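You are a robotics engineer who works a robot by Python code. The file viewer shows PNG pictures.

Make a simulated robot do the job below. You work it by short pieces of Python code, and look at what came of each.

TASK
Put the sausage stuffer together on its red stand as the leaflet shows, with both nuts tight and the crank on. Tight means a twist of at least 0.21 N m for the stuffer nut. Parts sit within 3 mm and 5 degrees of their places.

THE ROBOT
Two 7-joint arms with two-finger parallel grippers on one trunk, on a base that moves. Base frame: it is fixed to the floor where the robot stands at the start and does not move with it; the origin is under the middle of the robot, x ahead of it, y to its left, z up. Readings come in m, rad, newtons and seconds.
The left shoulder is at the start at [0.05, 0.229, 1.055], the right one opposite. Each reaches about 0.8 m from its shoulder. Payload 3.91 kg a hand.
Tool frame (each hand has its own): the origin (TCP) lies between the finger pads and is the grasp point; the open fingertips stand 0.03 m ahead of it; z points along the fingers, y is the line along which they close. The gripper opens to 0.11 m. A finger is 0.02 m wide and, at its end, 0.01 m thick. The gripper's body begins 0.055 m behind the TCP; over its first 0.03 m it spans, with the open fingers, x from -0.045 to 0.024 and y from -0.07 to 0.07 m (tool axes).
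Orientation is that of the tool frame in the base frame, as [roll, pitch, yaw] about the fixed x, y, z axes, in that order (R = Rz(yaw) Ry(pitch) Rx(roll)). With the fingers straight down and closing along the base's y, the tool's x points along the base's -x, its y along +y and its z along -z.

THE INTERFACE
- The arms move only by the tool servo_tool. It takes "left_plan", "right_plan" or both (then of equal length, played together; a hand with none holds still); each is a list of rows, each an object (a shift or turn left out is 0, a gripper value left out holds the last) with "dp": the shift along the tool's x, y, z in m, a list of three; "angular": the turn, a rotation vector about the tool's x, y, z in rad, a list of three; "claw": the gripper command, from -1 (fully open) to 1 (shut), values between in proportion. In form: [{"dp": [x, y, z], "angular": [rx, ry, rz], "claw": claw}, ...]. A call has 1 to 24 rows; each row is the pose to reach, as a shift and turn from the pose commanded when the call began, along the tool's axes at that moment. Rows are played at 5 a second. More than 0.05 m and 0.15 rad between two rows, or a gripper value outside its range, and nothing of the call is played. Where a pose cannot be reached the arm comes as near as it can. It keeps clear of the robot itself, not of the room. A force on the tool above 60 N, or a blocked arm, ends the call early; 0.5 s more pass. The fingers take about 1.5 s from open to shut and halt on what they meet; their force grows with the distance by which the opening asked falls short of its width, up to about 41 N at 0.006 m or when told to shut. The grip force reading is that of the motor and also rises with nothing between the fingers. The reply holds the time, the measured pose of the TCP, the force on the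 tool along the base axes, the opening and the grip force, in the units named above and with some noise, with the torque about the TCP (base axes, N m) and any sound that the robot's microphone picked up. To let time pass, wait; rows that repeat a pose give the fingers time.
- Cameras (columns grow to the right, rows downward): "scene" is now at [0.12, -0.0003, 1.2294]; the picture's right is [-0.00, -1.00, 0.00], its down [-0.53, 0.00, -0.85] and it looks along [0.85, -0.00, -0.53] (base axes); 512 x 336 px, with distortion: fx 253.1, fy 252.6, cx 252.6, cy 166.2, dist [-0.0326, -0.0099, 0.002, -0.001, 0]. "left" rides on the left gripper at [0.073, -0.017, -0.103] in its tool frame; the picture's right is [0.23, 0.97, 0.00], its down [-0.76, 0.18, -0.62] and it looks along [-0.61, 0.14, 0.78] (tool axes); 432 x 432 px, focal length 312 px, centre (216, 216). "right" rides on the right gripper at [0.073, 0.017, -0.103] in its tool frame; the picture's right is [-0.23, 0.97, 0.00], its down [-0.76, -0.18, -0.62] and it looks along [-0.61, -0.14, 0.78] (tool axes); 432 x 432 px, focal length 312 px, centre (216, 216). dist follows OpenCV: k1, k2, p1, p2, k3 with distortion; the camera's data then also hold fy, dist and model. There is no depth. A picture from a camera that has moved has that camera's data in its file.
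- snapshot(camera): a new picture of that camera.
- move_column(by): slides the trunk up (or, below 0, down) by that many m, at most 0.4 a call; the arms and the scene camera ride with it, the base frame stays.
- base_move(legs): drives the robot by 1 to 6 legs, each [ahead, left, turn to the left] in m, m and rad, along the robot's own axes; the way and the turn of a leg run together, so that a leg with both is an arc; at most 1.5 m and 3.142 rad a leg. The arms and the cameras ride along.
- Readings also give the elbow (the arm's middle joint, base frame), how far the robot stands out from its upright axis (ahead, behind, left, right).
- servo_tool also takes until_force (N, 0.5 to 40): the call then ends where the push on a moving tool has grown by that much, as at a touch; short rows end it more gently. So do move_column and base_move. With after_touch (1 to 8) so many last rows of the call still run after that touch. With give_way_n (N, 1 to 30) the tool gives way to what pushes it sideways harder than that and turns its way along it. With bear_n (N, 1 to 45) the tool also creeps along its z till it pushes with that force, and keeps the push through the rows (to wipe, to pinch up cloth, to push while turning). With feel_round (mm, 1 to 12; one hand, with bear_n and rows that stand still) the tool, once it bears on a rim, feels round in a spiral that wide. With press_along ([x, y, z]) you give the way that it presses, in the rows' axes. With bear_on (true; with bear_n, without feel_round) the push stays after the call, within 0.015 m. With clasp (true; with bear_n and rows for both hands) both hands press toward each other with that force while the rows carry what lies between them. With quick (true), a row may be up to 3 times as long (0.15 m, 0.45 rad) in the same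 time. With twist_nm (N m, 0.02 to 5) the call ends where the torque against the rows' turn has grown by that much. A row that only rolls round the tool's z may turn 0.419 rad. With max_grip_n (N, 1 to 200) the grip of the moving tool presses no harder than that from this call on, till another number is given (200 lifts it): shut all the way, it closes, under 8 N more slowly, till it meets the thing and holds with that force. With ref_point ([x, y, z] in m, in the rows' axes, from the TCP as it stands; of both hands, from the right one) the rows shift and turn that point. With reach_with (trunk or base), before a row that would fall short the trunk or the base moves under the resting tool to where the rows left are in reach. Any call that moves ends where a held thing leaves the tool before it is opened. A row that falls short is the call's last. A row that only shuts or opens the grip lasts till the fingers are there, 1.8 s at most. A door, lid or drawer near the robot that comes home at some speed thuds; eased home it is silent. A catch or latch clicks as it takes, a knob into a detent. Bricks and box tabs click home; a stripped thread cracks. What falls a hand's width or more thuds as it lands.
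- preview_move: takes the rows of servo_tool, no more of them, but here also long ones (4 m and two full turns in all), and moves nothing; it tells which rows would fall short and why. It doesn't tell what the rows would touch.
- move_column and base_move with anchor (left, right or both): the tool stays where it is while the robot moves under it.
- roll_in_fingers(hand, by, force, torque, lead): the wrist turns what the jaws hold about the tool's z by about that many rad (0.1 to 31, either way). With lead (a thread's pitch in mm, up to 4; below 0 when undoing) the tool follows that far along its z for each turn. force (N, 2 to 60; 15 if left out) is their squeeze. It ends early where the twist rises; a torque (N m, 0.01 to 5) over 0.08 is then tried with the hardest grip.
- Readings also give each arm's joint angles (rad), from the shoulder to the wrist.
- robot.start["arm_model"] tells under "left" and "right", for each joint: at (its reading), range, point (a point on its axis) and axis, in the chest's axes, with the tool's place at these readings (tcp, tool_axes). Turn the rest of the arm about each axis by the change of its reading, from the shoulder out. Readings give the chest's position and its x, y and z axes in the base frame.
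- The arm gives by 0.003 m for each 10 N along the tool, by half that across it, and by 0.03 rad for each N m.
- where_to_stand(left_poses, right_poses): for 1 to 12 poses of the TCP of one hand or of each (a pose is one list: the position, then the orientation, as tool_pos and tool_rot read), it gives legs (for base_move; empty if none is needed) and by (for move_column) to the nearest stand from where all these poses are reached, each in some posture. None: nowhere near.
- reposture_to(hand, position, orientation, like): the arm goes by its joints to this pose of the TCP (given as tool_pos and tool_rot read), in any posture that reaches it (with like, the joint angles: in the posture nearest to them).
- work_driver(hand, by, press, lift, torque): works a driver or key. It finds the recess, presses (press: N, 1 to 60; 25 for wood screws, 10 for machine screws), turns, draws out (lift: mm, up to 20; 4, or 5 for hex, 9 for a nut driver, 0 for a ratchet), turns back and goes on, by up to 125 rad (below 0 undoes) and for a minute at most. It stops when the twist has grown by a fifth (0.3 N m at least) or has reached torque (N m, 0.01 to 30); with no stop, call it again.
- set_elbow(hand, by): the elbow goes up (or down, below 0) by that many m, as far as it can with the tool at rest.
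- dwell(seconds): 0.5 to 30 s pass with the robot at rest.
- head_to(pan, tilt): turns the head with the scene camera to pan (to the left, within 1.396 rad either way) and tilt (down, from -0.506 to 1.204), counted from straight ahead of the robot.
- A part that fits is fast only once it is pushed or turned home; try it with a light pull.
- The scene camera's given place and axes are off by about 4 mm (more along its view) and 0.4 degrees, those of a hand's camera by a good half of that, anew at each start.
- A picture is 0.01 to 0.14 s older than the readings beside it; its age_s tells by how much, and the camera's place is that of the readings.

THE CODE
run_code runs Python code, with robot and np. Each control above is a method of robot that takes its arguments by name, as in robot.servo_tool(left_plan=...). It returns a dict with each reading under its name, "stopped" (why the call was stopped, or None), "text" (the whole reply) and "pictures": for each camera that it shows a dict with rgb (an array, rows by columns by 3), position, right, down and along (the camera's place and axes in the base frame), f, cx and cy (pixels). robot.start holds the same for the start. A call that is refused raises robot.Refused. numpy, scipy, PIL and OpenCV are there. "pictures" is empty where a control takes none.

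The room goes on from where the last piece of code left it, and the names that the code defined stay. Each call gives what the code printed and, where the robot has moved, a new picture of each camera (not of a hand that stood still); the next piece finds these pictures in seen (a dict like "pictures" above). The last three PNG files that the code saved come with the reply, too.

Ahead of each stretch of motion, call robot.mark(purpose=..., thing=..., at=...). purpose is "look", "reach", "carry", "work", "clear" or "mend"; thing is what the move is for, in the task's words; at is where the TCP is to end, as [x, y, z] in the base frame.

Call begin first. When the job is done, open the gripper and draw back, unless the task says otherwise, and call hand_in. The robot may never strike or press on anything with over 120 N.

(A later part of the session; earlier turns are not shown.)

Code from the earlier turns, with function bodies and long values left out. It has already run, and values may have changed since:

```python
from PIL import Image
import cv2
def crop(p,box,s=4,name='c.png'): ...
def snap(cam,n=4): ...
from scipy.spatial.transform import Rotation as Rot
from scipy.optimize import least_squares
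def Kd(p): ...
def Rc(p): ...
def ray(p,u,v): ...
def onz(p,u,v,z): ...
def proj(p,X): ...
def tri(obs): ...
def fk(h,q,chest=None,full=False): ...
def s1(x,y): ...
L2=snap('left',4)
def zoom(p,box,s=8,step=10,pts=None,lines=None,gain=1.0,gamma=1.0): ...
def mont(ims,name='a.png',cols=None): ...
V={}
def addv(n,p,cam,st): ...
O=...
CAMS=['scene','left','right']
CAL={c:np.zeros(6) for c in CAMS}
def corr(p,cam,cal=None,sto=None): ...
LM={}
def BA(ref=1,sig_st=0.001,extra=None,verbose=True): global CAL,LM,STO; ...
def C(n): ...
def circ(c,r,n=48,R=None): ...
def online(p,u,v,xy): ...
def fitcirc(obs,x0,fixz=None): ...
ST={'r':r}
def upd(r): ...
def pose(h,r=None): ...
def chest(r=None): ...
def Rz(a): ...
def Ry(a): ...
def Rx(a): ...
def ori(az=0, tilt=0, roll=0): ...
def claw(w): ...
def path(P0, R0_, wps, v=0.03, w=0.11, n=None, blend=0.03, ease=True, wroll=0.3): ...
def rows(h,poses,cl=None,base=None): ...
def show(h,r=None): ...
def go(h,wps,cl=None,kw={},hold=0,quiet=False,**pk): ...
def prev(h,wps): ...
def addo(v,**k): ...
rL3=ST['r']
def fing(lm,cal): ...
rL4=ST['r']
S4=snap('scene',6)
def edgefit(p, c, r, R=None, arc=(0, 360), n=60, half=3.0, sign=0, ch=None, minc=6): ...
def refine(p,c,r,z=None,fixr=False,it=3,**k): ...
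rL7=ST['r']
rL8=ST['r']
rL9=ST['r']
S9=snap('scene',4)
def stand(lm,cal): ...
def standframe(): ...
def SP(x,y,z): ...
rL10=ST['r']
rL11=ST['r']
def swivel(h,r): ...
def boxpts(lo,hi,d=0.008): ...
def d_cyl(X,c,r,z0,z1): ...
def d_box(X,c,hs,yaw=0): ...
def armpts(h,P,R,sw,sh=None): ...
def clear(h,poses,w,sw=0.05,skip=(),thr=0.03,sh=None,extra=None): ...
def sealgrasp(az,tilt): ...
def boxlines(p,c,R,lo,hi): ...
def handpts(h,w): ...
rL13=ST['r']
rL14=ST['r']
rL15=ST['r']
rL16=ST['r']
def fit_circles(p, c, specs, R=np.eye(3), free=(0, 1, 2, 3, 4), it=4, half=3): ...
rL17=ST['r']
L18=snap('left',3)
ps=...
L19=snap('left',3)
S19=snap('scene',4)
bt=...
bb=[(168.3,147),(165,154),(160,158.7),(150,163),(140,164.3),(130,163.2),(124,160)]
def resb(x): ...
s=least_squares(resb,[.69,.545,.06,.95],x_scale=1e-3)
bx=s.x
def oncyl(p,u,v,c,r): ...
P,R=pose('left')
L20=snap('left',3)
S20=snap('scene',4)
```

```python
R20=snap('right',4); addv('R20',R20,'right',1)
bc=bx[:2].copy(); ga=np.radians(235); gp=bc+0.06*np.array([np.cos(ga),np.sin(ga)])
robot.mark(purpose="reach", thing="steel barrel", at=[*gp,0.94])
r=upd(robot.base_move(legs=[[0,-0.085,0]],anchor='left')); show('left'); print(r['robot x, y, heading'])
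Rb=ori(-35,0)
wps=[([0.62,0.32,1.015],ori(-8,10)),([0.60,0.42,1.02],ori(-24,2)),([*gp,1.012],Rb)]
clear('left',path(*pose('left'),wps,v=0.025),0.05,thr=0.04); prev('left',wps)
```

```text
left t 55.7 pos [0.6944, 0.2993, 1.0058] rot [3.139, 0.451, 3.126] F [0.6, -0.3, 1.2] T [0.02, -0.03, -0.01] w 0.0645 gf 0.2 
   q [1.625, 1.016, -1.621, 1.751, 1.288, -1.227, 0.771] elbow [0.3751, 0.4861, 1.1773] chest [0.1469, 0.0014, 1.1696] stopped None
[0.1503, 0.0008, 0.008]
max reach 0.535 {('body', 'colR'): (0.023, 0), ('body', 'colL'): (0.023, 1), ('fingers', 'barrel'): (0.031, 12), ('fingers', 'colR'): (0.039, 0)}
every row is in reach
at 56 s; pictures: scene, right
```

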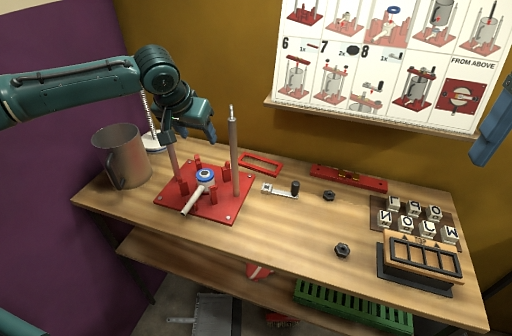

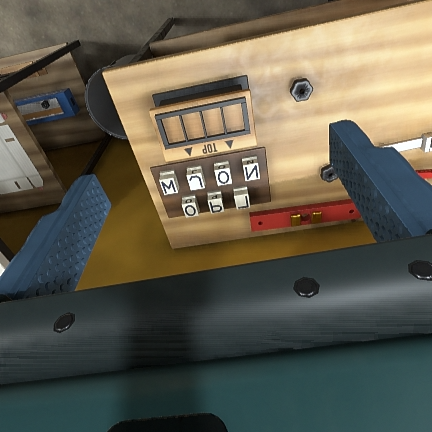

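```python
S21=snap('scene',8); addv('S21',S21,'scene',2); R21=snap('right',4); addv('R21',R21,'right',2)
# rectify the leaflet
src=np.float32([[274,102],[477,137],[497,9],[282.5,-8]])
im=cv2.resize(S21['rgb'],None,fx=4,fy=4,interpolation=cv2.INTER_LANCZOS4)
H=cv2.getPerspectiveTransform(src*4+1.5,np.float32([[50,850],[1550,850],[1550,0],[50,0]]))
Image.fromarray(cv2.warpPerspective(im,H,(1600,920),flags=cv2.INTER_CUBIC)).save('a.png')
```

```text
at 56 s; pictures: a.png
```

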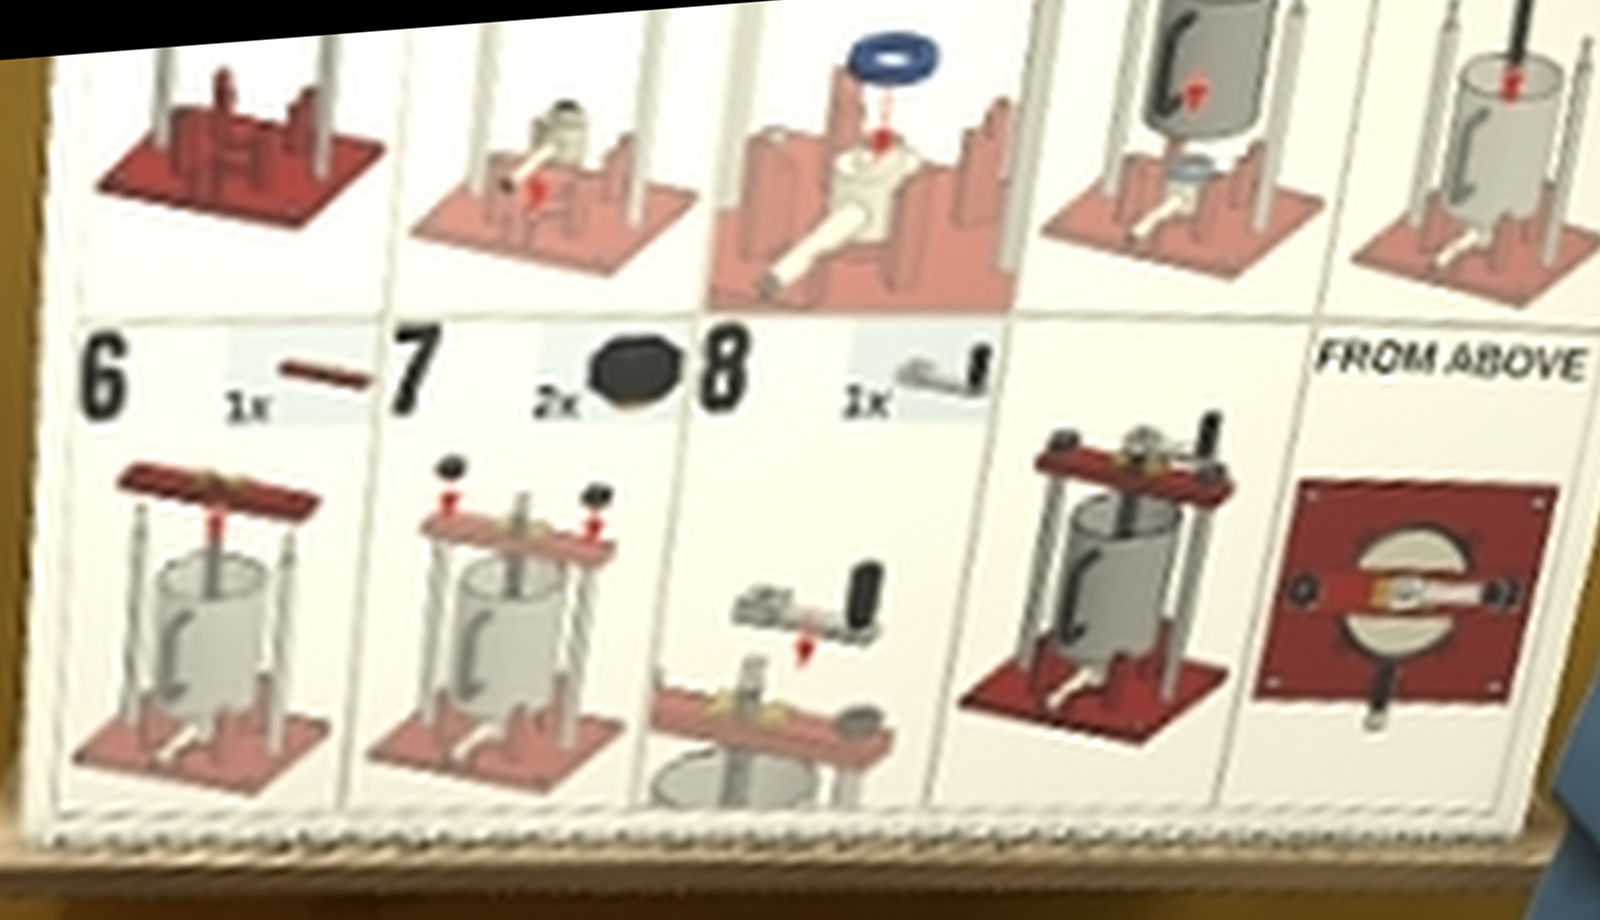

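```python
r=go('left',wps,v=0.025,cl=claw(0.036))
L22=snap('left',4); rL22=ST['r']; addv('L22',L22,'left',2); S22=snap('scene',4); addv('S22',S22,'scene',2)
zoom(L22,(0,0,432,280),3,20,lines=[proj(C('L22'),circ([*bc,0.95],0.061))],gamma=0.8).save('a.png')
zoom(S22,(60,60,260,230),6).save('b.png')
```

```text
left t 58.8 pos [0.6587, 0.4995, 1.0128] rot [-3.138, -0.001, 2.53] F [-0.5, -0.4, 0.3] T [0.01, 0.0, -0.05] w 0.0364 gf 0.0 
   q [1.662, 1.075, -1.606, 1.131, 1.593, -1.634, -0.559] elbow [0.3605, 0.4952, 1.1845] chest [0.1481, 0.0025, 1.1688] stopped None
    ["left joints allow a turn about the tool's z of: [2.443, -3.491]"]
at 59 s; pictures: scene, left, a.png, b.png
```

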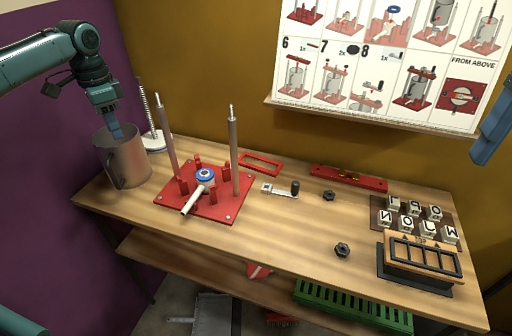

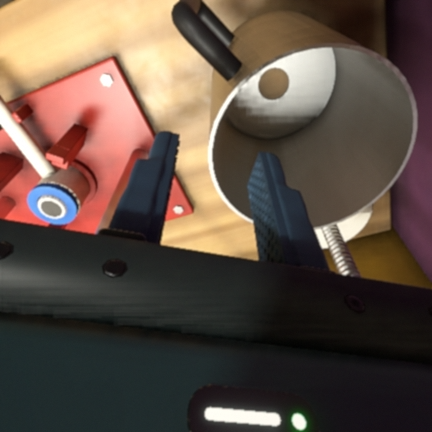

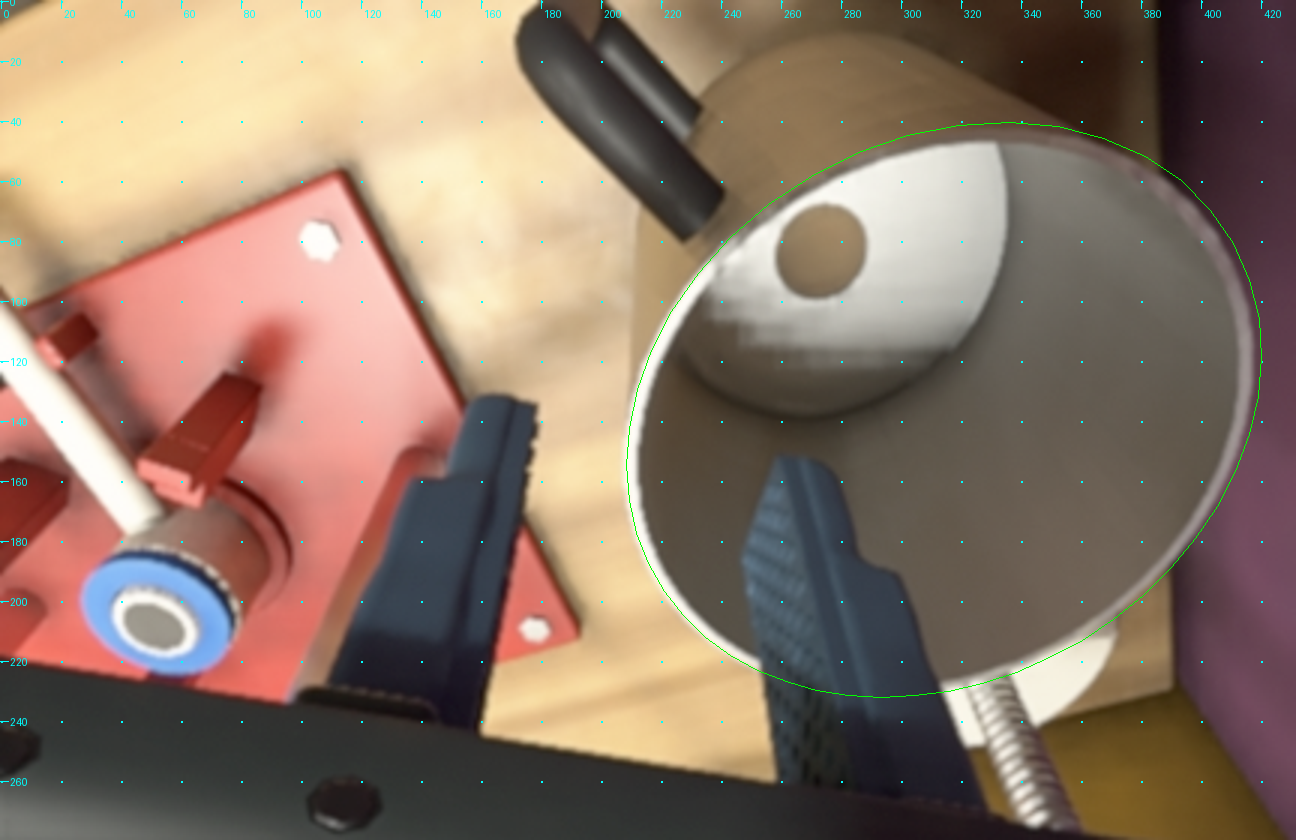

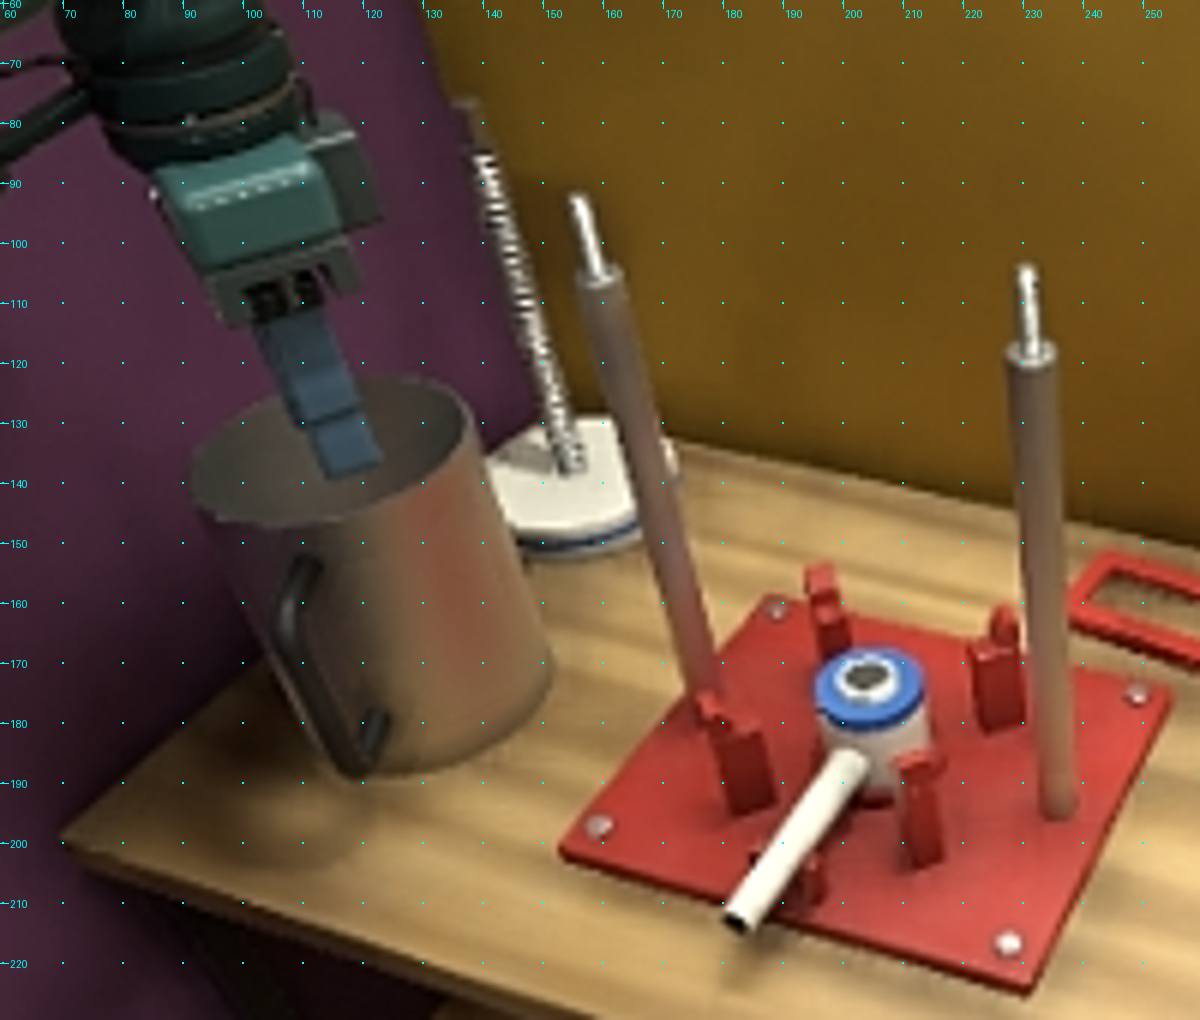

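```python
def blob(p,u,v,r=4,sign=1,ch=None):
    # centroid of a bright (or dark) spot
    g=p['rgb'].astype(float)@(np.array(ch) if ch is not None else np.array([0,.5,.5])); g=g*sign
    for i in range(3):
        Y,X=np.mgrid[:g.shape[0],:g.shape[1]]; d=np.hypot(X-u,Y-v); m=d<=r
        bg=np.median(g[(d>r)&(d<r+2)]); w=np.clip(g[m]-bg-0.3*(g[m].max()-bg),0,0.4*(g[m].max()-bg)); u,v=(X[m]@w)/w.sum(),(Y[m]@w)/w.sum()
    return (round(float(u),1),round(float(v),1))
VO={}
def corr2(p,cam,cal,vo):
    c=cal[cam]; R=Rc(p); q=dict(p); pos=np.array(p['position'])+R@c[:3]; R=R@Rot.from_rotvec(c[3:]).as_matrix()
    if vo is not None: pos=pos+vo[:3]; R=Rot.from_rotvec(vo[3:]).as_matrix()@R
    q['position']=pos;q['right'],q['down'],q['along']=R.T; return q
def C(n,own=True): p,cam,st=V[n]; return corr2(p,cam,CAL,VO.get(n) if own else None)
from scipy.sparse import lil_matrix
def BA(extra=None,verbose=True,only=None):
    global CAL
    names=[n for n in O if len(O[n])>=2]; vs=[v for v in V if any(v in O[n] for n in names)]
    x0=np.concatenate([np.concatenate([CAL[c] for c in CAMS])]+[VO.get(v,np.zeros(6)) for v in vs]+[LM[n] if n in LM else tri([(C(v),*uv) for v,uv in O[n].items()])[0] for n in names])
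    k=18+6*len(vs); RC={v:Rc(V[v][0]) for v in vs}; NS={v:[n for n in names if v in O[n]] for v in vs}
    UN={}
    for v in vs:
        K,d=Kd(V[v][0]); UN[v]=cv2.undistortPoints(np.array([[O[n][v]] for n in NS[v]],float),K,d)[:,0]
    IX={v:[names.index(n) for n in NS[v]] for v in vs}
    rv=lambda a:cv2.Rodrigues(np.array(a,float))[0]
    def unp(x): return {c:x[6*i:6*i+6] for i,c in enumerate(CAMS)},{v:x[18+6*i:24+6*i] for i,v in enumerate(vs)},x[k:].reshape(-1,3)
    def res(x,rep=False):
        cal,vo,X=unp(x); out=[]; rp={}; Rk={c:rv(cal[c][3:]) for c in CAMS}
        for v in vs:
            p,cam,st=V[v]; R=rv(vo[v][3:])@RC[v]@Rk[cam]; pos=p['position']+RC[v]@cal[cam][:3]+vo[v][:3]
            Y=(X[IX[v]]-pos)@R; e=(Y[:,:2]/Y[:,2:]-UN[v])*p['f']; out.append(e.ravel()/0.35); out.append(vo[v]/np.array([.0008]*3+[.0012]*3))
            if rep: rp[v]={n:tuple(map(float,np.round(q,1))) for n,q in zip(NS[v],e) if np.abs(q).max()>0.7}
        for c in CAMS: out.append(cal[c]/((1 if c=='scene' else 0.6)*np.array([.003,.003,.005,.005,.005,.005])))
        if extra: out.append(np.array(extra(dict(zip(names,X)),cal)))
        return rp if rep else np.concatenate(out)
    s=least_squares(res,x0,x_scale=1e-3,loss='soft_l1',f_scale=2,max_nfev=12)
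    CAL,vo,X=unp(s.x); VO.update(vo); LM.update(dict(zip(names,X)))
    sd=np.sqrt(np.diag(np.linalg.inv(s.jac.T@s.jac)))[k:].reshape(-1,3)
    if verbose:
        print('cost',round(s.cost,1),len(s.fun),len(x0),CAL); print({a:b for a,b in res(s.x,True).items() if b})
        for n,q in zip(names,sd):
            if only is None or n in only: print(n,LM[n],np.round(q*1000,1))
def autoscrew(v,keys,r):
    for k in keys:
        u=proj(C(v),LM[k])[0]; O[k][v]=blob(V[v][0],*u,r); print(v,k,np.round(u,1),O[k][v])
autoscrew('L22',['sFL'],9); autoscrew('L22',['sBL'],7); autoscrew('L17',['sBR','sBL'],9); autoscrew('L18',['sBR','sBL'],9); autoscrew('L19',['sBR','sBL'],9);autoscrew('L20',['sBR','sBL'],8)
for v in ('S20','S22'): autoscrew(v,['sFR','sFL','sBR','sBL'],3)
zoom(R20,(195,80,432,250),6).save('a.png'); zoom(R21,(235,70,432,240),7).save('b.png')
mont([zoom(S22,(125,68,170,113),14),zoom(S22,(215,95,245,128),16),zoom(S4,(145,30,195,65),14)],'c.png')
```

```text
L22 sFL [105.3  78.1] (105.7, 80.1)
L22 sBL [178.1 208.1] (177.7, 209.5)
L17 sBR [ 73.8 123.3] (71.5, 122.5)
L17 sBL [318.1 176.5] (314.0, 184.0)
L18 sBR [ 68.1 128.6] (67.4, 130.6)
L18 sBL [318.1 182.2] (314.8, 189.0)
L19 sBR [ 63.6 139.8] (62.2, 141.3)
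L19 sBL [320.7 192.4] (319.3, 199.3)
L20 sBR [103.  36.] (103.9, 37.0)
L20 sBL [312.   91.4] (312.3, 91.9)
S20 sFR [260.9 225.3] (260.9, 225.1)
S20 sFL [187.8 204.6] (187.7, 204.9)
S20 sBR [277.7 181.3] (277.7, 181.6)
S20 sBL [214.3 166.4] (214.5, 167.0)
S22 sFR [227.9 216.7] (227.8, 216.7)
S22 sFL [159.4 197.2] (159.5, 197.1)
S22 sBR [249.3 175.1] (249.3, 175.6)
S22 sBL [189.2 161. ] (189.4, 161.0)
at 59 s; pictures: a.png, b.png
```

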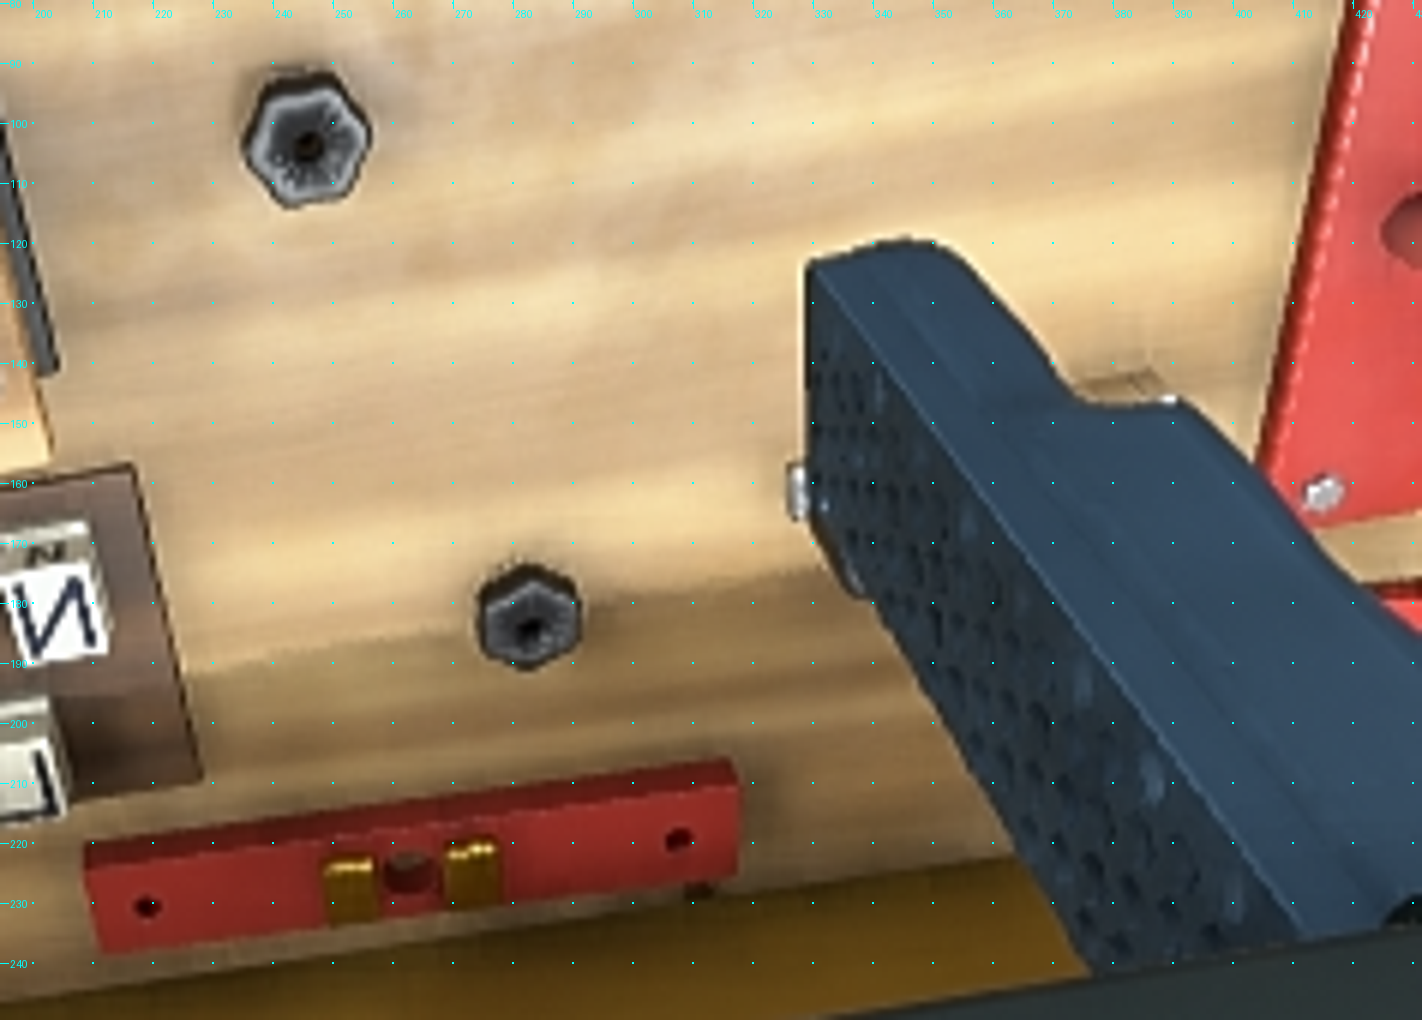

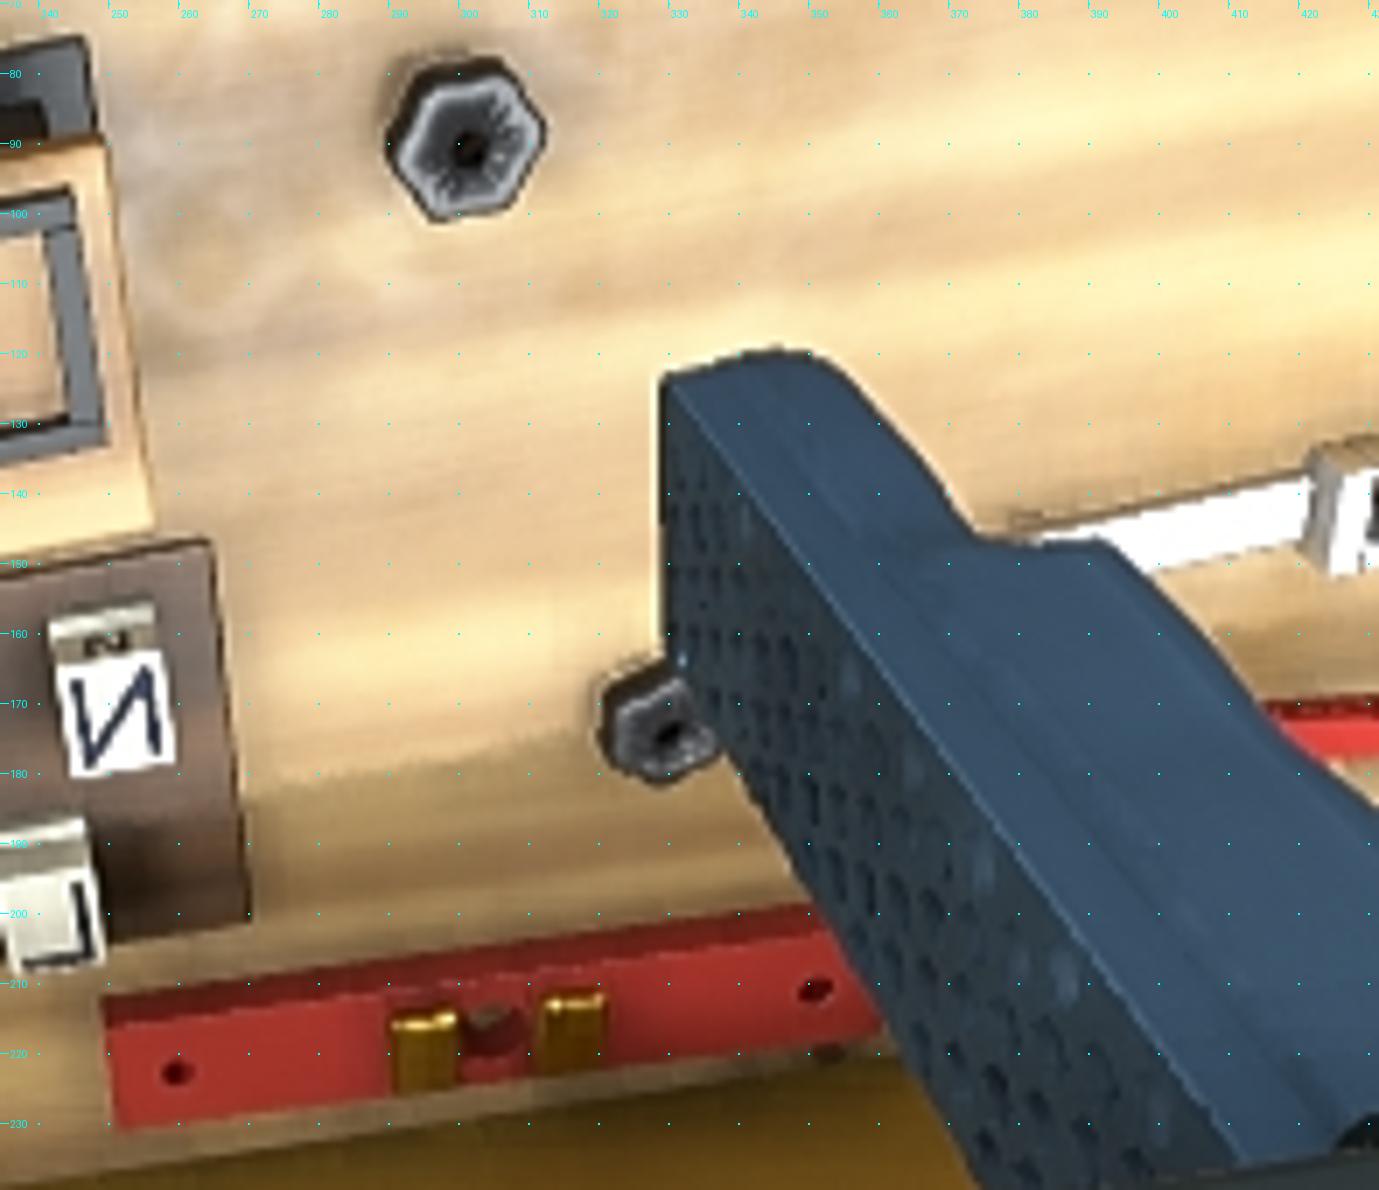

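```python
for v in ('L17','L18','L19'): O['sBL'].pop(v)
O['sBL']['L17']=(316.3,174.5)
addo('R20',nut1=(246,103.4),nut2=(282.8,183.9),barL=(307.6,219.4),barR=(219.2,230.5),barC=(262.6,224.8),sBR=(415.2,161.6))
addo('R21',nut1=(301.4,90.8),nut2=(330,174.2),barL=(350.8,211),barR=(259.7,222.6),barC=(304.8,216.6))
addo('S4',studL=(180.9,40.5),studR=(275,49.8),shL=(184,58.4),shR=(273.8,69),rod=(152.6,36.6))
addo('S22',studL=(155.8,92.3),studR=(230.5,104.2),shL=(159.5,105.5),shR=(231.4,118.5),rod=(136.8,76.7))
addo('SL',studR=(133.8,232.5),shR=(134.5,246.6))
for k,z in (('studL',1.08),('shL',1.047)): LM[k]=SP(0,.0905,z)
for k,z in (('studR',1.08),('shR',1.047)): LM[k]=SP(0,-.0905,z)
LM['rod']=np.array([.85,.56,1.05])
def stand2(lm,cal):
    out=stand(lm,cal); cen=sum(lm[k] for k in('sFR','sFL','sBL','sBR'))/4; ey=lm['sFL']-lm['sFR']; ey=ey/np.linalg.norm(ey)
    out+=list((lm['studL']+lm['studR']-2*cen)[:2]/4e-4)+list((lm['studL']-lm['shL'])[:2]/2e-4)+list((lm['studR']-lm['shR'])[:2]/2e-4)
    d=lm['studL']-lm['studR']; out+=[d[2]/2e-4,(lm['shL'][2]-lm['shR'][2])/2e-4,(d[0]*ey[1]-d[1]*ey[0])/3e-4,(np.linalg.norm(d)-np.linalg.norm(lm['barL']-lm['barR']))/3e-4]
    return out
BA(extra=stand2); SC,SY=standframe(); print(SC,np.degrees(SY))
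```

```text
cost 37.7 459 255 {'scene': array([ 0.0029, -0.0015,  0.0086,  0.0014,  0.0032,  0.0026]), 'left': array([ 0.0006,  0.0008, -0.002 , -0.0022,  0.0023,  0.0019]), 'right': array([ 0.0016, -0.0009, -0.0013, -0.0007,  0.0054,  0.0012])}
{}
sFR [0.6209 0.2025 0.8152] [0.8 0.8 1.2]
sFL [0.6265 0.4026 0.815 ] [0.8 0.9 1.2]
sBL [0.7864 0.3979 0.8149] [0.8 0.9 1.2]
pegR [0.6188 0.2887 0.8384] [1.4 1.1 1.6]
pegL [0.6191 0.3137 0.8384] [1.4 1.1 1.6]
tube [0.5913 0.0026 0.8207] [1.1 0.9 1.5]
spig [ 0.7116 -0.0007  0.8537] [1.  0.9 1.5]
nut1 [ 0.6136 -0.0752  0.8169] [1.1 0.9 1.4]
nut2 [ 0.7734 -0.0332  0.8169] [1.2 0.9 1.4]
crank [0.7491 0.1374 0.8181] [1.  0.9 1.3]
knob [0.7517 0.0597 0.8506] [4.2 1.  2.9]
barL [0.8703 0.0082 0.8153] [1.4 0.9 1.5]
barR [ 0.8591 -0.1716  0.8153] [1.4 1.1 1.5]
barC [ 0.8647 -0.0817  0.8154] [1.4 1.  1.5]
seal [0.8532 0.3702 0.8073] [1.3 1.3 1.9]
sBR [0.7807 0.1979 0.8152] [0.8 0.8 1.2]
spig2 [0.6484 0.0401 0.8537] [0.9 0.8 1.5]
spig3 [0.7057 0.3014 0.8655] [1.7 1.1 2.2]
studL [0.7062 0.3903 1.0817] [0.8 0.9 1.2]
studR [0.7011 0.2102 1.0816] [0.8 0.8 1.2]
shL [0.7063 0.3902 1.0488] [0.8 0.9 1.2]
shR [0.7011 0.2102 1.0488] [0.8 0.9 1.2]
rod [0.851  0.5616 1.0436] [7.6 6.3 3.1]
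[0.7036 0.3003 0.8151] -1.6443068001017265
at 59 s; pictures: none, as the robot has not moved
```

```python
ZT=0.7998
p=C('L22')
for z in (0.948,0.95,0.952):
    print(z,'inner',refine(p,[*bc,z],0.058,half=3,sign=-1,arc=(200,290)) ,'outer',refine(p,[*bc,z],0.06,half=3,sign=-1,arc=(-20,100)))
print('hole',refine(p,onz(p,273,83,0.803),0.0145,half=3,sign=1,arc=(0,360),ch=[0,0,1]))
rim=[(209,155),(213,125),(225,102),(245,76),(280,53),(332,42.5),(380,56),(408,85),(417,120),(408,165),(385,198),(360,216),(335,226),(250,222),(228,203),(213,180)]
for z in (0.946,0.95,0.954): print(fitcirc([(p,rim)],[.69,.545,.06],z))
print('base',fitcirc([(p,[(212,75),(217,58),(238,30),(260,16),(282,10.5),(305,14)])],[.69,.545,.06],ZT))
bt2=[(91.5,139),(96,132.5),(104,127),(124,122.5),(133,123.5),(138,129.5),(134,137),(124,144),(110,147),(98,145.5)]
print(fitcirc([(p,rim),(C('S22'),bt2)],[.69,.545,.06,.95]))
zoom(L22,(160,0,300,120),9,gamma=0.7).save('a.png')
```

```text
0.948 inner (array([0.665 , 0.5399, 0.948 ]), np.float64(0.030527786288301842), np.float64(0.23), 23) outer (array([0.6921, 0.5443, 0.948 ]), np.float64(0.06329368964750952), np.float64(0.12), 44)
0.95 inner (array([0.664 , 0.5417, 0.95  ]), np.float64(0.03116141610757374), np.float64(0.31), 31) outer (array([0.6909, 0.5439, 0.95  ]), np.float64(0.06272643402464187), np.float64(0.12), 44)
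Traceback (most recent call last):
  File "code52", line 5, in <module>
    print(z,'inner',refine(p,[*bc,z],0.058,half=3,sign=-1,arc=(200,290)) ,'outer',refine(p,[*bc,z],0.06,half=3,sign=-1,arc=(-20,100)))
                    ~~~~~~^^^^^^^^^^^^^^^^^^^^^^^^^^^^^^^^^^^^^^^^^^^^^^
  File "code20", line 27, in refine
    s=least_squares(lambda x:1000*(np.hypot(X[:,0]-x[0],X[:,1]-x[1])-(r if fixr else x[2])),[c[0],c[1],r],loss='soft_l1',f_scale=.2,x_scale=1e-3)
  File "code20", line 27, in <lambda>
    s=least_squares(lambda x:1000*(np.hypot(X[:,0]-x[0],X[:,1]-x[1])-(r if fixr else x[2])),[c[0],c[1],r],loss='soft_l1',f_scale=.2,x_scale=1e-3)
                                            ~^^^^^
IndexError: too many indices for array: array is 1-dimensional, but 2 were indexed
at 59 s; pictures: none, as the robot has not moved
```

```python
print('hole',refine(p,onz(p,273,83,0.803),0.0145,half=3,sign=1,arc=(0,360),ch=[0,0,1]))
rim=[(209,155),(213,125),(225,102),(245,76),(280,53),(332,42.5),(380,56),(408,85),(417,120),(408,165),(385,198),(360,216),(335,226),(250,222),(228,203),(213,180)]
for z in (0.946,0.95,0.954): print(fitcirc([(p,rim)],[.69,.545,.06],z))
print('base',fitcirc([(p,[(212,75),(217,58),(238,30),(260,16),(282,10.5),(305,14)])],[.69,.545,.06],ZT))
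bt2=[(91.5,139),(96,132.5),(104,127),(124,122.5),(133,123.5),(138,129.5),(134,137),(124,144),(110,147),(98,145.5)]
print(fitcirc([(p,rim),(C('S22'),bt2)],[.69,.545,.06,.95]))
zoom(L22,(160,0,300,120),9,gamma=0.7).save('a.png')
```

```text
hole (array([0.6914, 0.5462, 0.803 ]), np.float64(0.014746628195279485), np.float64(0.06), 60)
(array([0.6954, 0.5475, 0.0624]), array([-0.2,  0.7,  0.4,  1.2,  1. ,  0.1, -0.8, -1.3, -1.4,  0. ,  1.7,  1.4, -0. , -0.7, -1.7, -0.3]))
(array([0.693 , 0.547 , 0.0609]), array([-0.2,  0.7,  0.3,  1.2,  1. ,  0.1, -0.8, -1.3, -1.4,  0. ,  1.7,  1.3, -0. , -0.7, -1.6, -0.3]))
(array([0.6905, 0.5466, 0.0595]), array([-0.2,  0.6,  0.3,  1.1,  1. ,  0.1, -0.8, -1.2, -1.4,  0. ,  1.7,  1.3, -0. , -0.7, -1.6, -0.3]))
base (array([0.6988, 0.5481, 0.0652]), array([-0.1,  0.2, -0.2, -0. ,  0.3, -0.1]))
(array([0.6941, 0.5469, 0.0606, 0.9478]), array([ 0.5,  1.4,  1.1,  2. ,  1.9,  1.2,  0.4,  0.1,  0.1,  1.6,  3.2,  2.8,  1.3,  0.2, -0.9,  0.4, -1.3, -2.9, -1.7, -2.4, -0.6, -2.3, -2.4,  1.4, -1.2,
       -3.7]))
at 59 s; pictures: a.png
```

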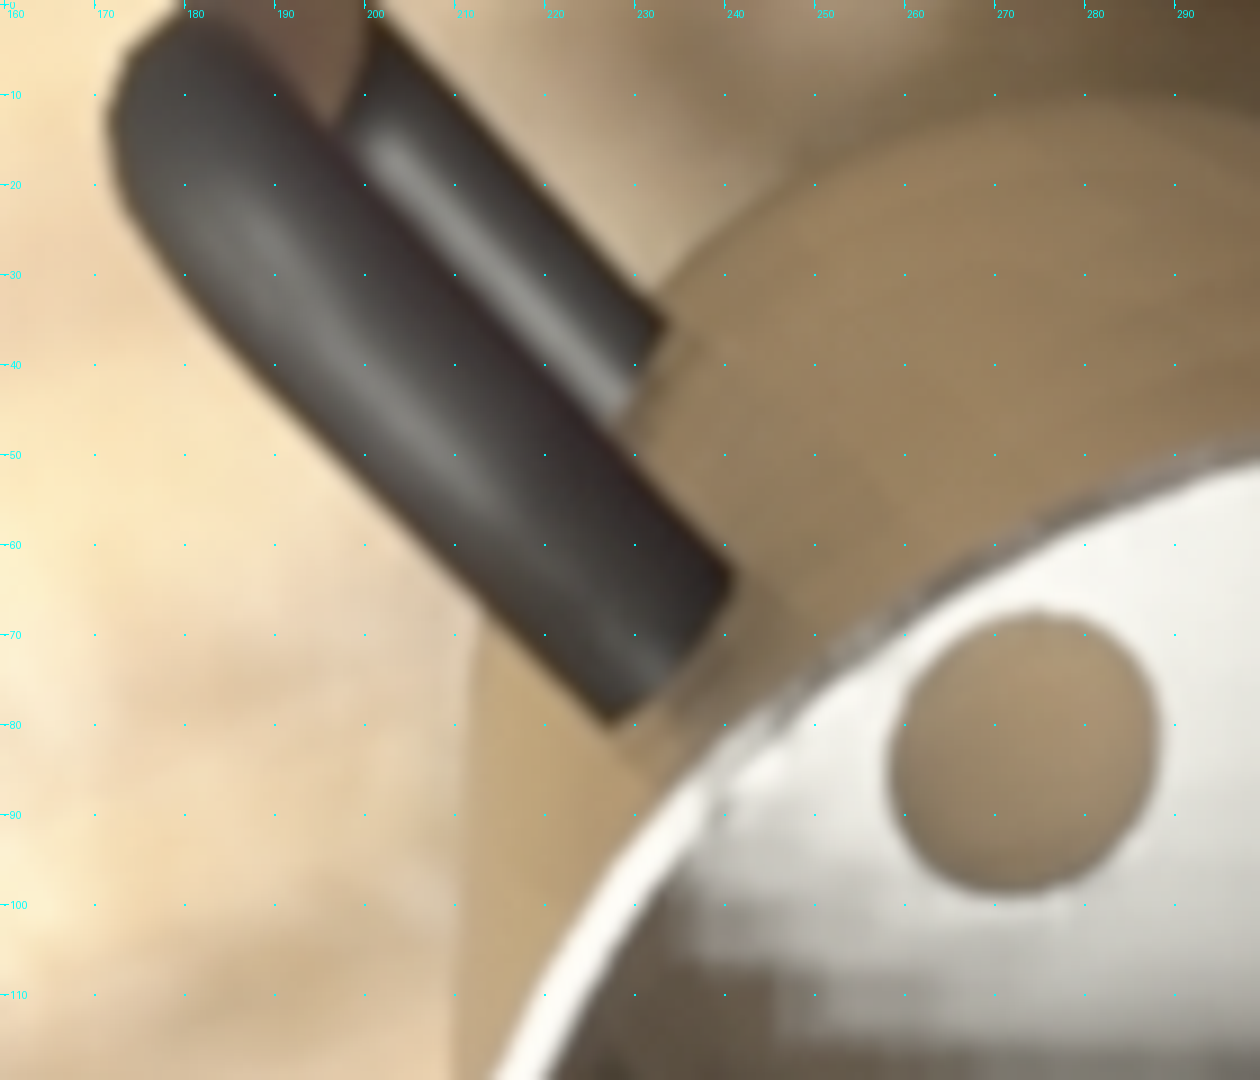

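```python
bc=np.array([0.6917,0.5463])
print(oncyl(p,234.2,71.8,bc,0.0605))
for z in (0.92,0.93): 
    X=onz(p,182,15,z); print(z,X,np.degrees(np.arctan2(X[1]-bc[1],X[0]-bc[0]))%360,np.linalg.norm(X[:2]-bc))
for z in (0.825,0.835):
    for uv in ((228,41),(203,14)):
        X=onz(p,*uv,z); print(z,X,np.degrees(np.arctan2(X[1]-bc[1],X[0]-bc[0]))%360,np.linalg.norm(X[:2]-bc))
print(oncyl(C('S22'),110.7,154.5,bc,0.0605),oncyl(C('S22'),122.3,180,bc,0.0605))
print(tri([(p,182,15),(C('S22'),107.3,164)]))
zoom(L22,(195,0,432,240),5,20,gamma=0.7,lines=[proj(p,circ([*bc,0.951],0.0605)),proj(p,circ([*bc,0.8],0.0605)),proj(p,circ([*bc,0.803],0.0585))]).save('a.png')
```

```text
(array([0.6373, 0.5199, 0.9238]), np.float64(205.87985740869553))
0.92 [0.6008 0.5034 0.92  ] 205.27526826986266 0.10048448867431432
0.93 [0.6002 0.5046 0.93  ] 204.4933214787302 0.10049625558047724
0.825 [0.6372 0.5191 0.825 ] 206.4912720606645 0.060897266942466236
0.825 [0.612  0.5074 0.825 ] 206.03821757708386 0.0886545768944131
0.835 [0.6356 0.5194 0.835 ] 205.57045234043608 0.06223487257633987
0.835 [0.6113 0.5081 0.835 ] 205.4120444544702 0.08905181133877471
(array([0.6362, 0.5221, 0.927 ]), np.float64(203.55874913657365)) (array([0.636 , 0.5227, 0.836 ]), np.float64(202.93217003025967))
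(array([0.6014, 0.5037, 0.9275]), [array([-0.2,  2.5]), array([-0.4,  0.2])])
at 59 s; pictures: a.png
```

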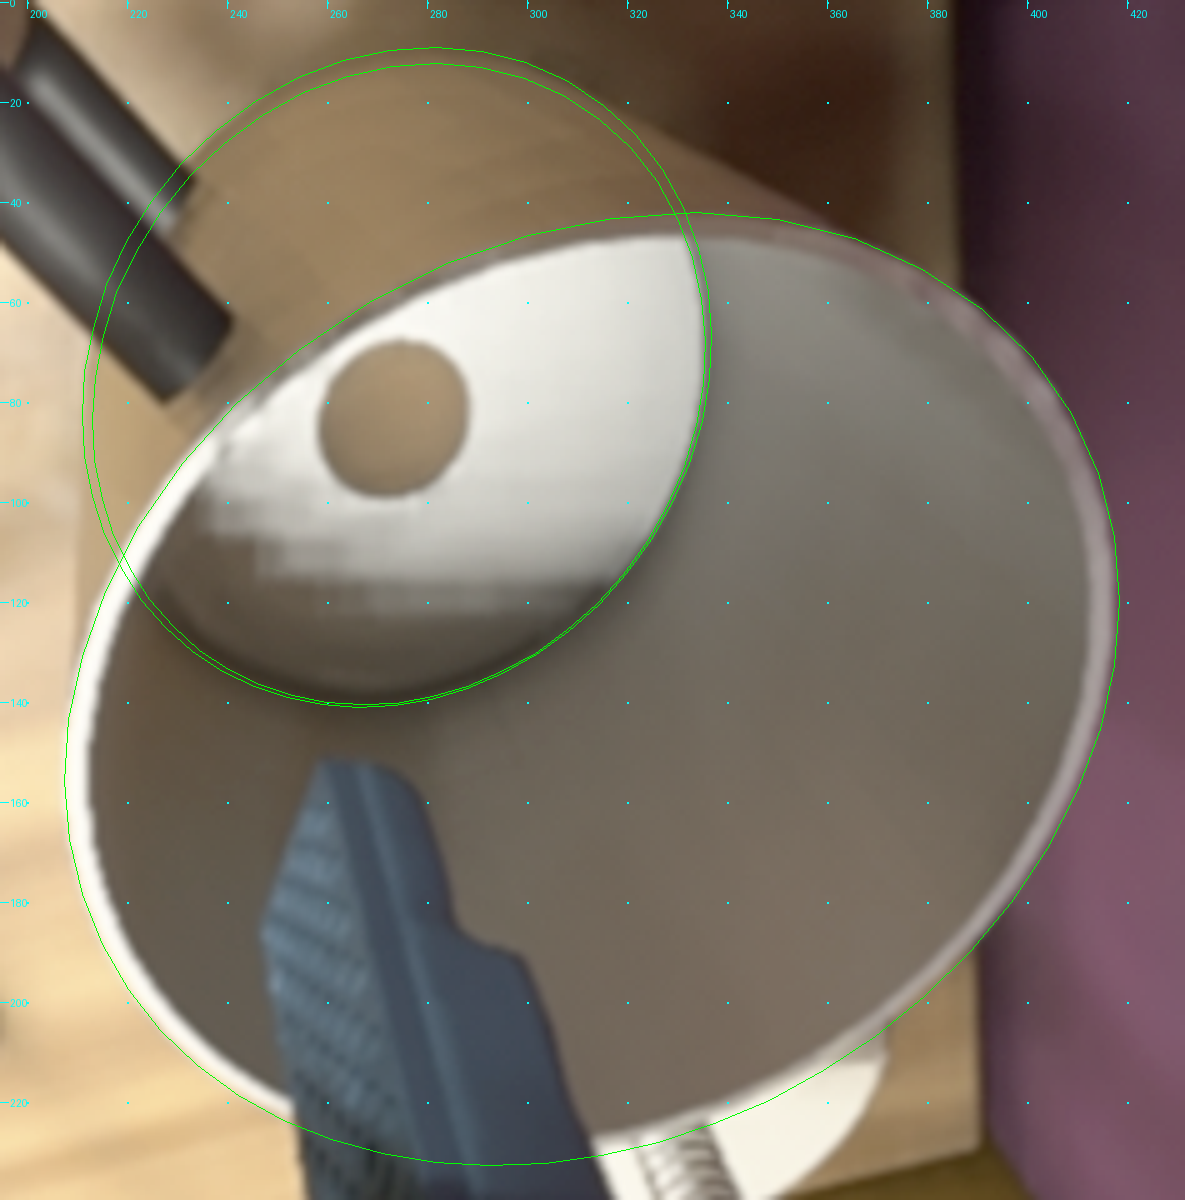

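```python
gp=bc+0.0588*np.array([np.cos(ga),np.sin(ga)])
robot.mark(purpose="reach", thing="steel barrel", at=[*gp,0.936])
P,R=pose('left'); Pc=C('L22')['position']-R@(np.array([0.073,-0.0175,-0.1033])); print(P,Pc)
ps=path(P,R,[([*gp,0.98],Rb),([*gp,0.936],Rb)],v=0.018,blend=0.01); ps+=ps[-1:]*2
r=upd(robot.servo_tool(left_plan=rows('left',ps,[claw(0.03)]*(len(ps)-1)+[1.0]))); show('left')
L23=snap('left',3); rL23=ST['r']; addv('L23',L23,'left',2)
if r['left_width']<0.008 and r['left_width']>0.0005:
    robot.mark(purpose="carry", thing="steel barrel onto the four posts of the stand", at=[0.651,0.273,0.998])
    P,R=pose('left'); r=go('left',[(P+[0,0,0.025],R)],v=0.008,cl=1,hold=3)
L24=snap('left',3); rL24=ST['r']; addv('L24',L24,'left',2)
mont([zoom(L23,(0,0,432,280),2,20,gamma=.7),zoom(L24,(0,0,432,280),2,20,gamma=.7)],'a.png')
```

```text
[0.6587 0.4995 1.0128] [0.6587 0.5002 1.0152]
left t 61.0 pos [0.6594, 0.498, 0.9343] rot [3.14, 0.003, 2.529] F [2.9, 1.9, 1.1] T [-0.05, 0.16, -0.07] w 0.003 gf 41.0 
   q [1.506, 1.075, -1.632, 1.136, 1.593, -1.447, -0.555] elbow [0.3605, 0.4956, 1.1589] chest [0.1467, 0.0038, 1.1722] stopped None
    ["left joints allow a turn about the tool's z of: [2.443, -3.491]"]
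left t 63.2 pos [0.6565, 0.4979, 0.959] rot [-3.137, -0.002, 2.53] F [-0.4, 0.0, -11.3] T [-0.51, 0.3, -0.03] w 0.003 gf 41.3 
   q [1.548, 1.084, -1.611, 1.154, 1.585, -1.515, -0.545] elbow [0.3582, 0.4964, 1.1679] chest [0.1481, 0.0044, 1.1726] stopped None
    ["left joints allow a turn about the tool's z of: [2.443, -3.491]"]
at 63 s; pictures: scene, left, a.png
```

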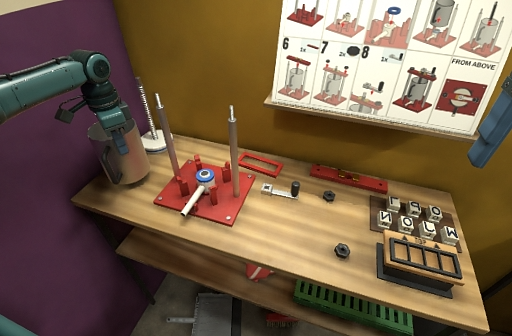

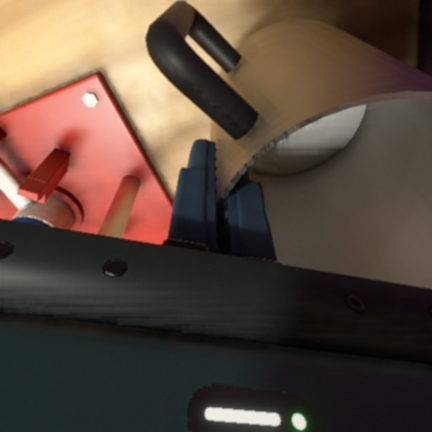

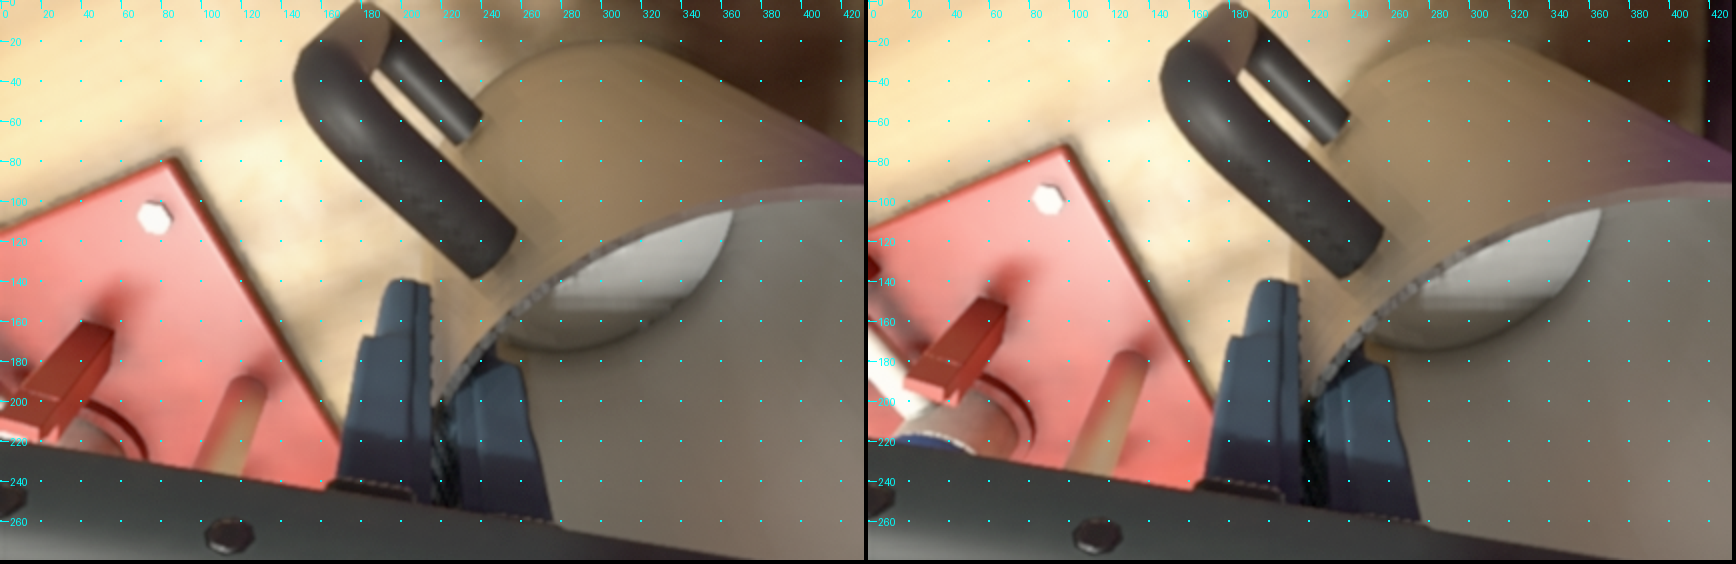

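```python
autoscrew('L23',['sFL'],11); autoscrew('L24',['sFL'],11)
RCT=np.mean([pose('left',x)[1].T@Rc(V[n][0]) for n,x in (('L0',robot.start),('L3',rL3),('L4',rL4),('L7',rL7),('L8',rL8),('L9',rL9),('L10',rL10),('L11',rL11),('L13',rL13),('L14',rL14),('L15',rL15),('L16',rL16),('L17',rL17),('L22',rL22))],0)
u_,s_,v_=np.linalg.svd(RCT); RCT={'left':u_@v_}; RCT['right']=np.diag([1,-1,1])@RCT['left']@np.diag([-1,1,1]); TCT={'left':np.array([0.073,-0.0175,-0.1033]),'right':np.array([0.073,0.0175,-0.1033])}
def pose2(h,p,r):
    # mean of the reported pose and the one that the camera's data imply
    P,R=pose(h,r); R2=Rc(p)@RCT[h].T; P2=p['position']-R2@TCT[h]
    return (P+P2)/2,Rot.from_matrix(np.array([R,R2])).mean().as_matrix()
def camfrom(h,P,R,p):
    q=dict(p); q['position']=P+R@TCT[h]; q['right'],q['down'],q['along']=(R@RCT[h]).T; return corr2(q,h,CAL,None)
P23,R23=pose2('left',L23,rL23); P24,R24=pose2('left',L24,rL24); print(P23,P24,Rot.from_matrix(R24@R23.T).as_rotvec())
bot_t=R23.T@(np.array([*bc,ZT])-P23); ax_t=R23.T@np.array([0,0,1.]); print(bot_t,ax_t)
def barrel_lines(p,P,R):
    c=P+R@bot_t; a=R@ax_t; Rr=Rot.align_vectors([a],[[0,0,1]])[0].as_matrix()
    return [proj(p,circ(c+a*h,r,96,Rr)) for h,r in ((0,.06),(0.003,.0578),(0.151,0.0578))]
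zoom(L24,(140,0,432,260),4.5,20,gamma=.7,lines=barrel_lines(camfrom('left',P24,R24,L24),P24,R24)).save('a.png')
held=np.vstack([circ([0,0,z],0.06,32) for z in np.arange(0,0.16,0.03)]+[np.array([[0.108*np.cos(np.radians(205.3)),0.108*np.sin(np.radians(205.3)),z]]) for z in (0.03,0.13)])+[*bc,ZT]
held=(held-P23)@R23
Rend=Rz(SY+np.pi-np.radians(205.3))@R23
def bp(x,y,z,f): R=Rz(f*(SY+np.pi-np.radians(205.3)))@R23; return np.array([x,y,z])-R@bot_t,R
wps=[bp(0.675,0.535,0.885,0.1),bp(0.605,0.47,0.897,0.5),bp(0.59,0.39,0.897,0.8),bp(0.605,0.303,0.897,1),bp(SC[0],SC[1],0.892,1)]
clear('left',path(*pose('left'),wps,v=0.022),0.004,thr=0.04,skip=('barrel',),extra=held); prev('left',wps); print(wps[-1][0])
```

```text
L23 sFL [ 75.3 107.8] (76.4, 109.2)
L24 sFL [87.9 99.1] (89.2, 99.9)
[0.6597 0.498  0.9348] [0.6576 0.498  0.9593] [-0.0015  0.0076  0.0008]
[0.002  0.0577 0.1351] [-0.0037  0.0018 -1.    ]
max reach 0.530 {('held', 'posts'): (0.015, 21), ('held', 'colL'): (0.022, 22), ('held', 'colR'): (0.022, 22), ('body', 'colR'): (0.024, 22), ('held', 'table'): (0.028, 0), ('held', 'elbow'): (0.029, 19)}
every row is in reach
[0.6532 0.2717 1.027 ]
at 63 s; pictures: scene, a.png
```

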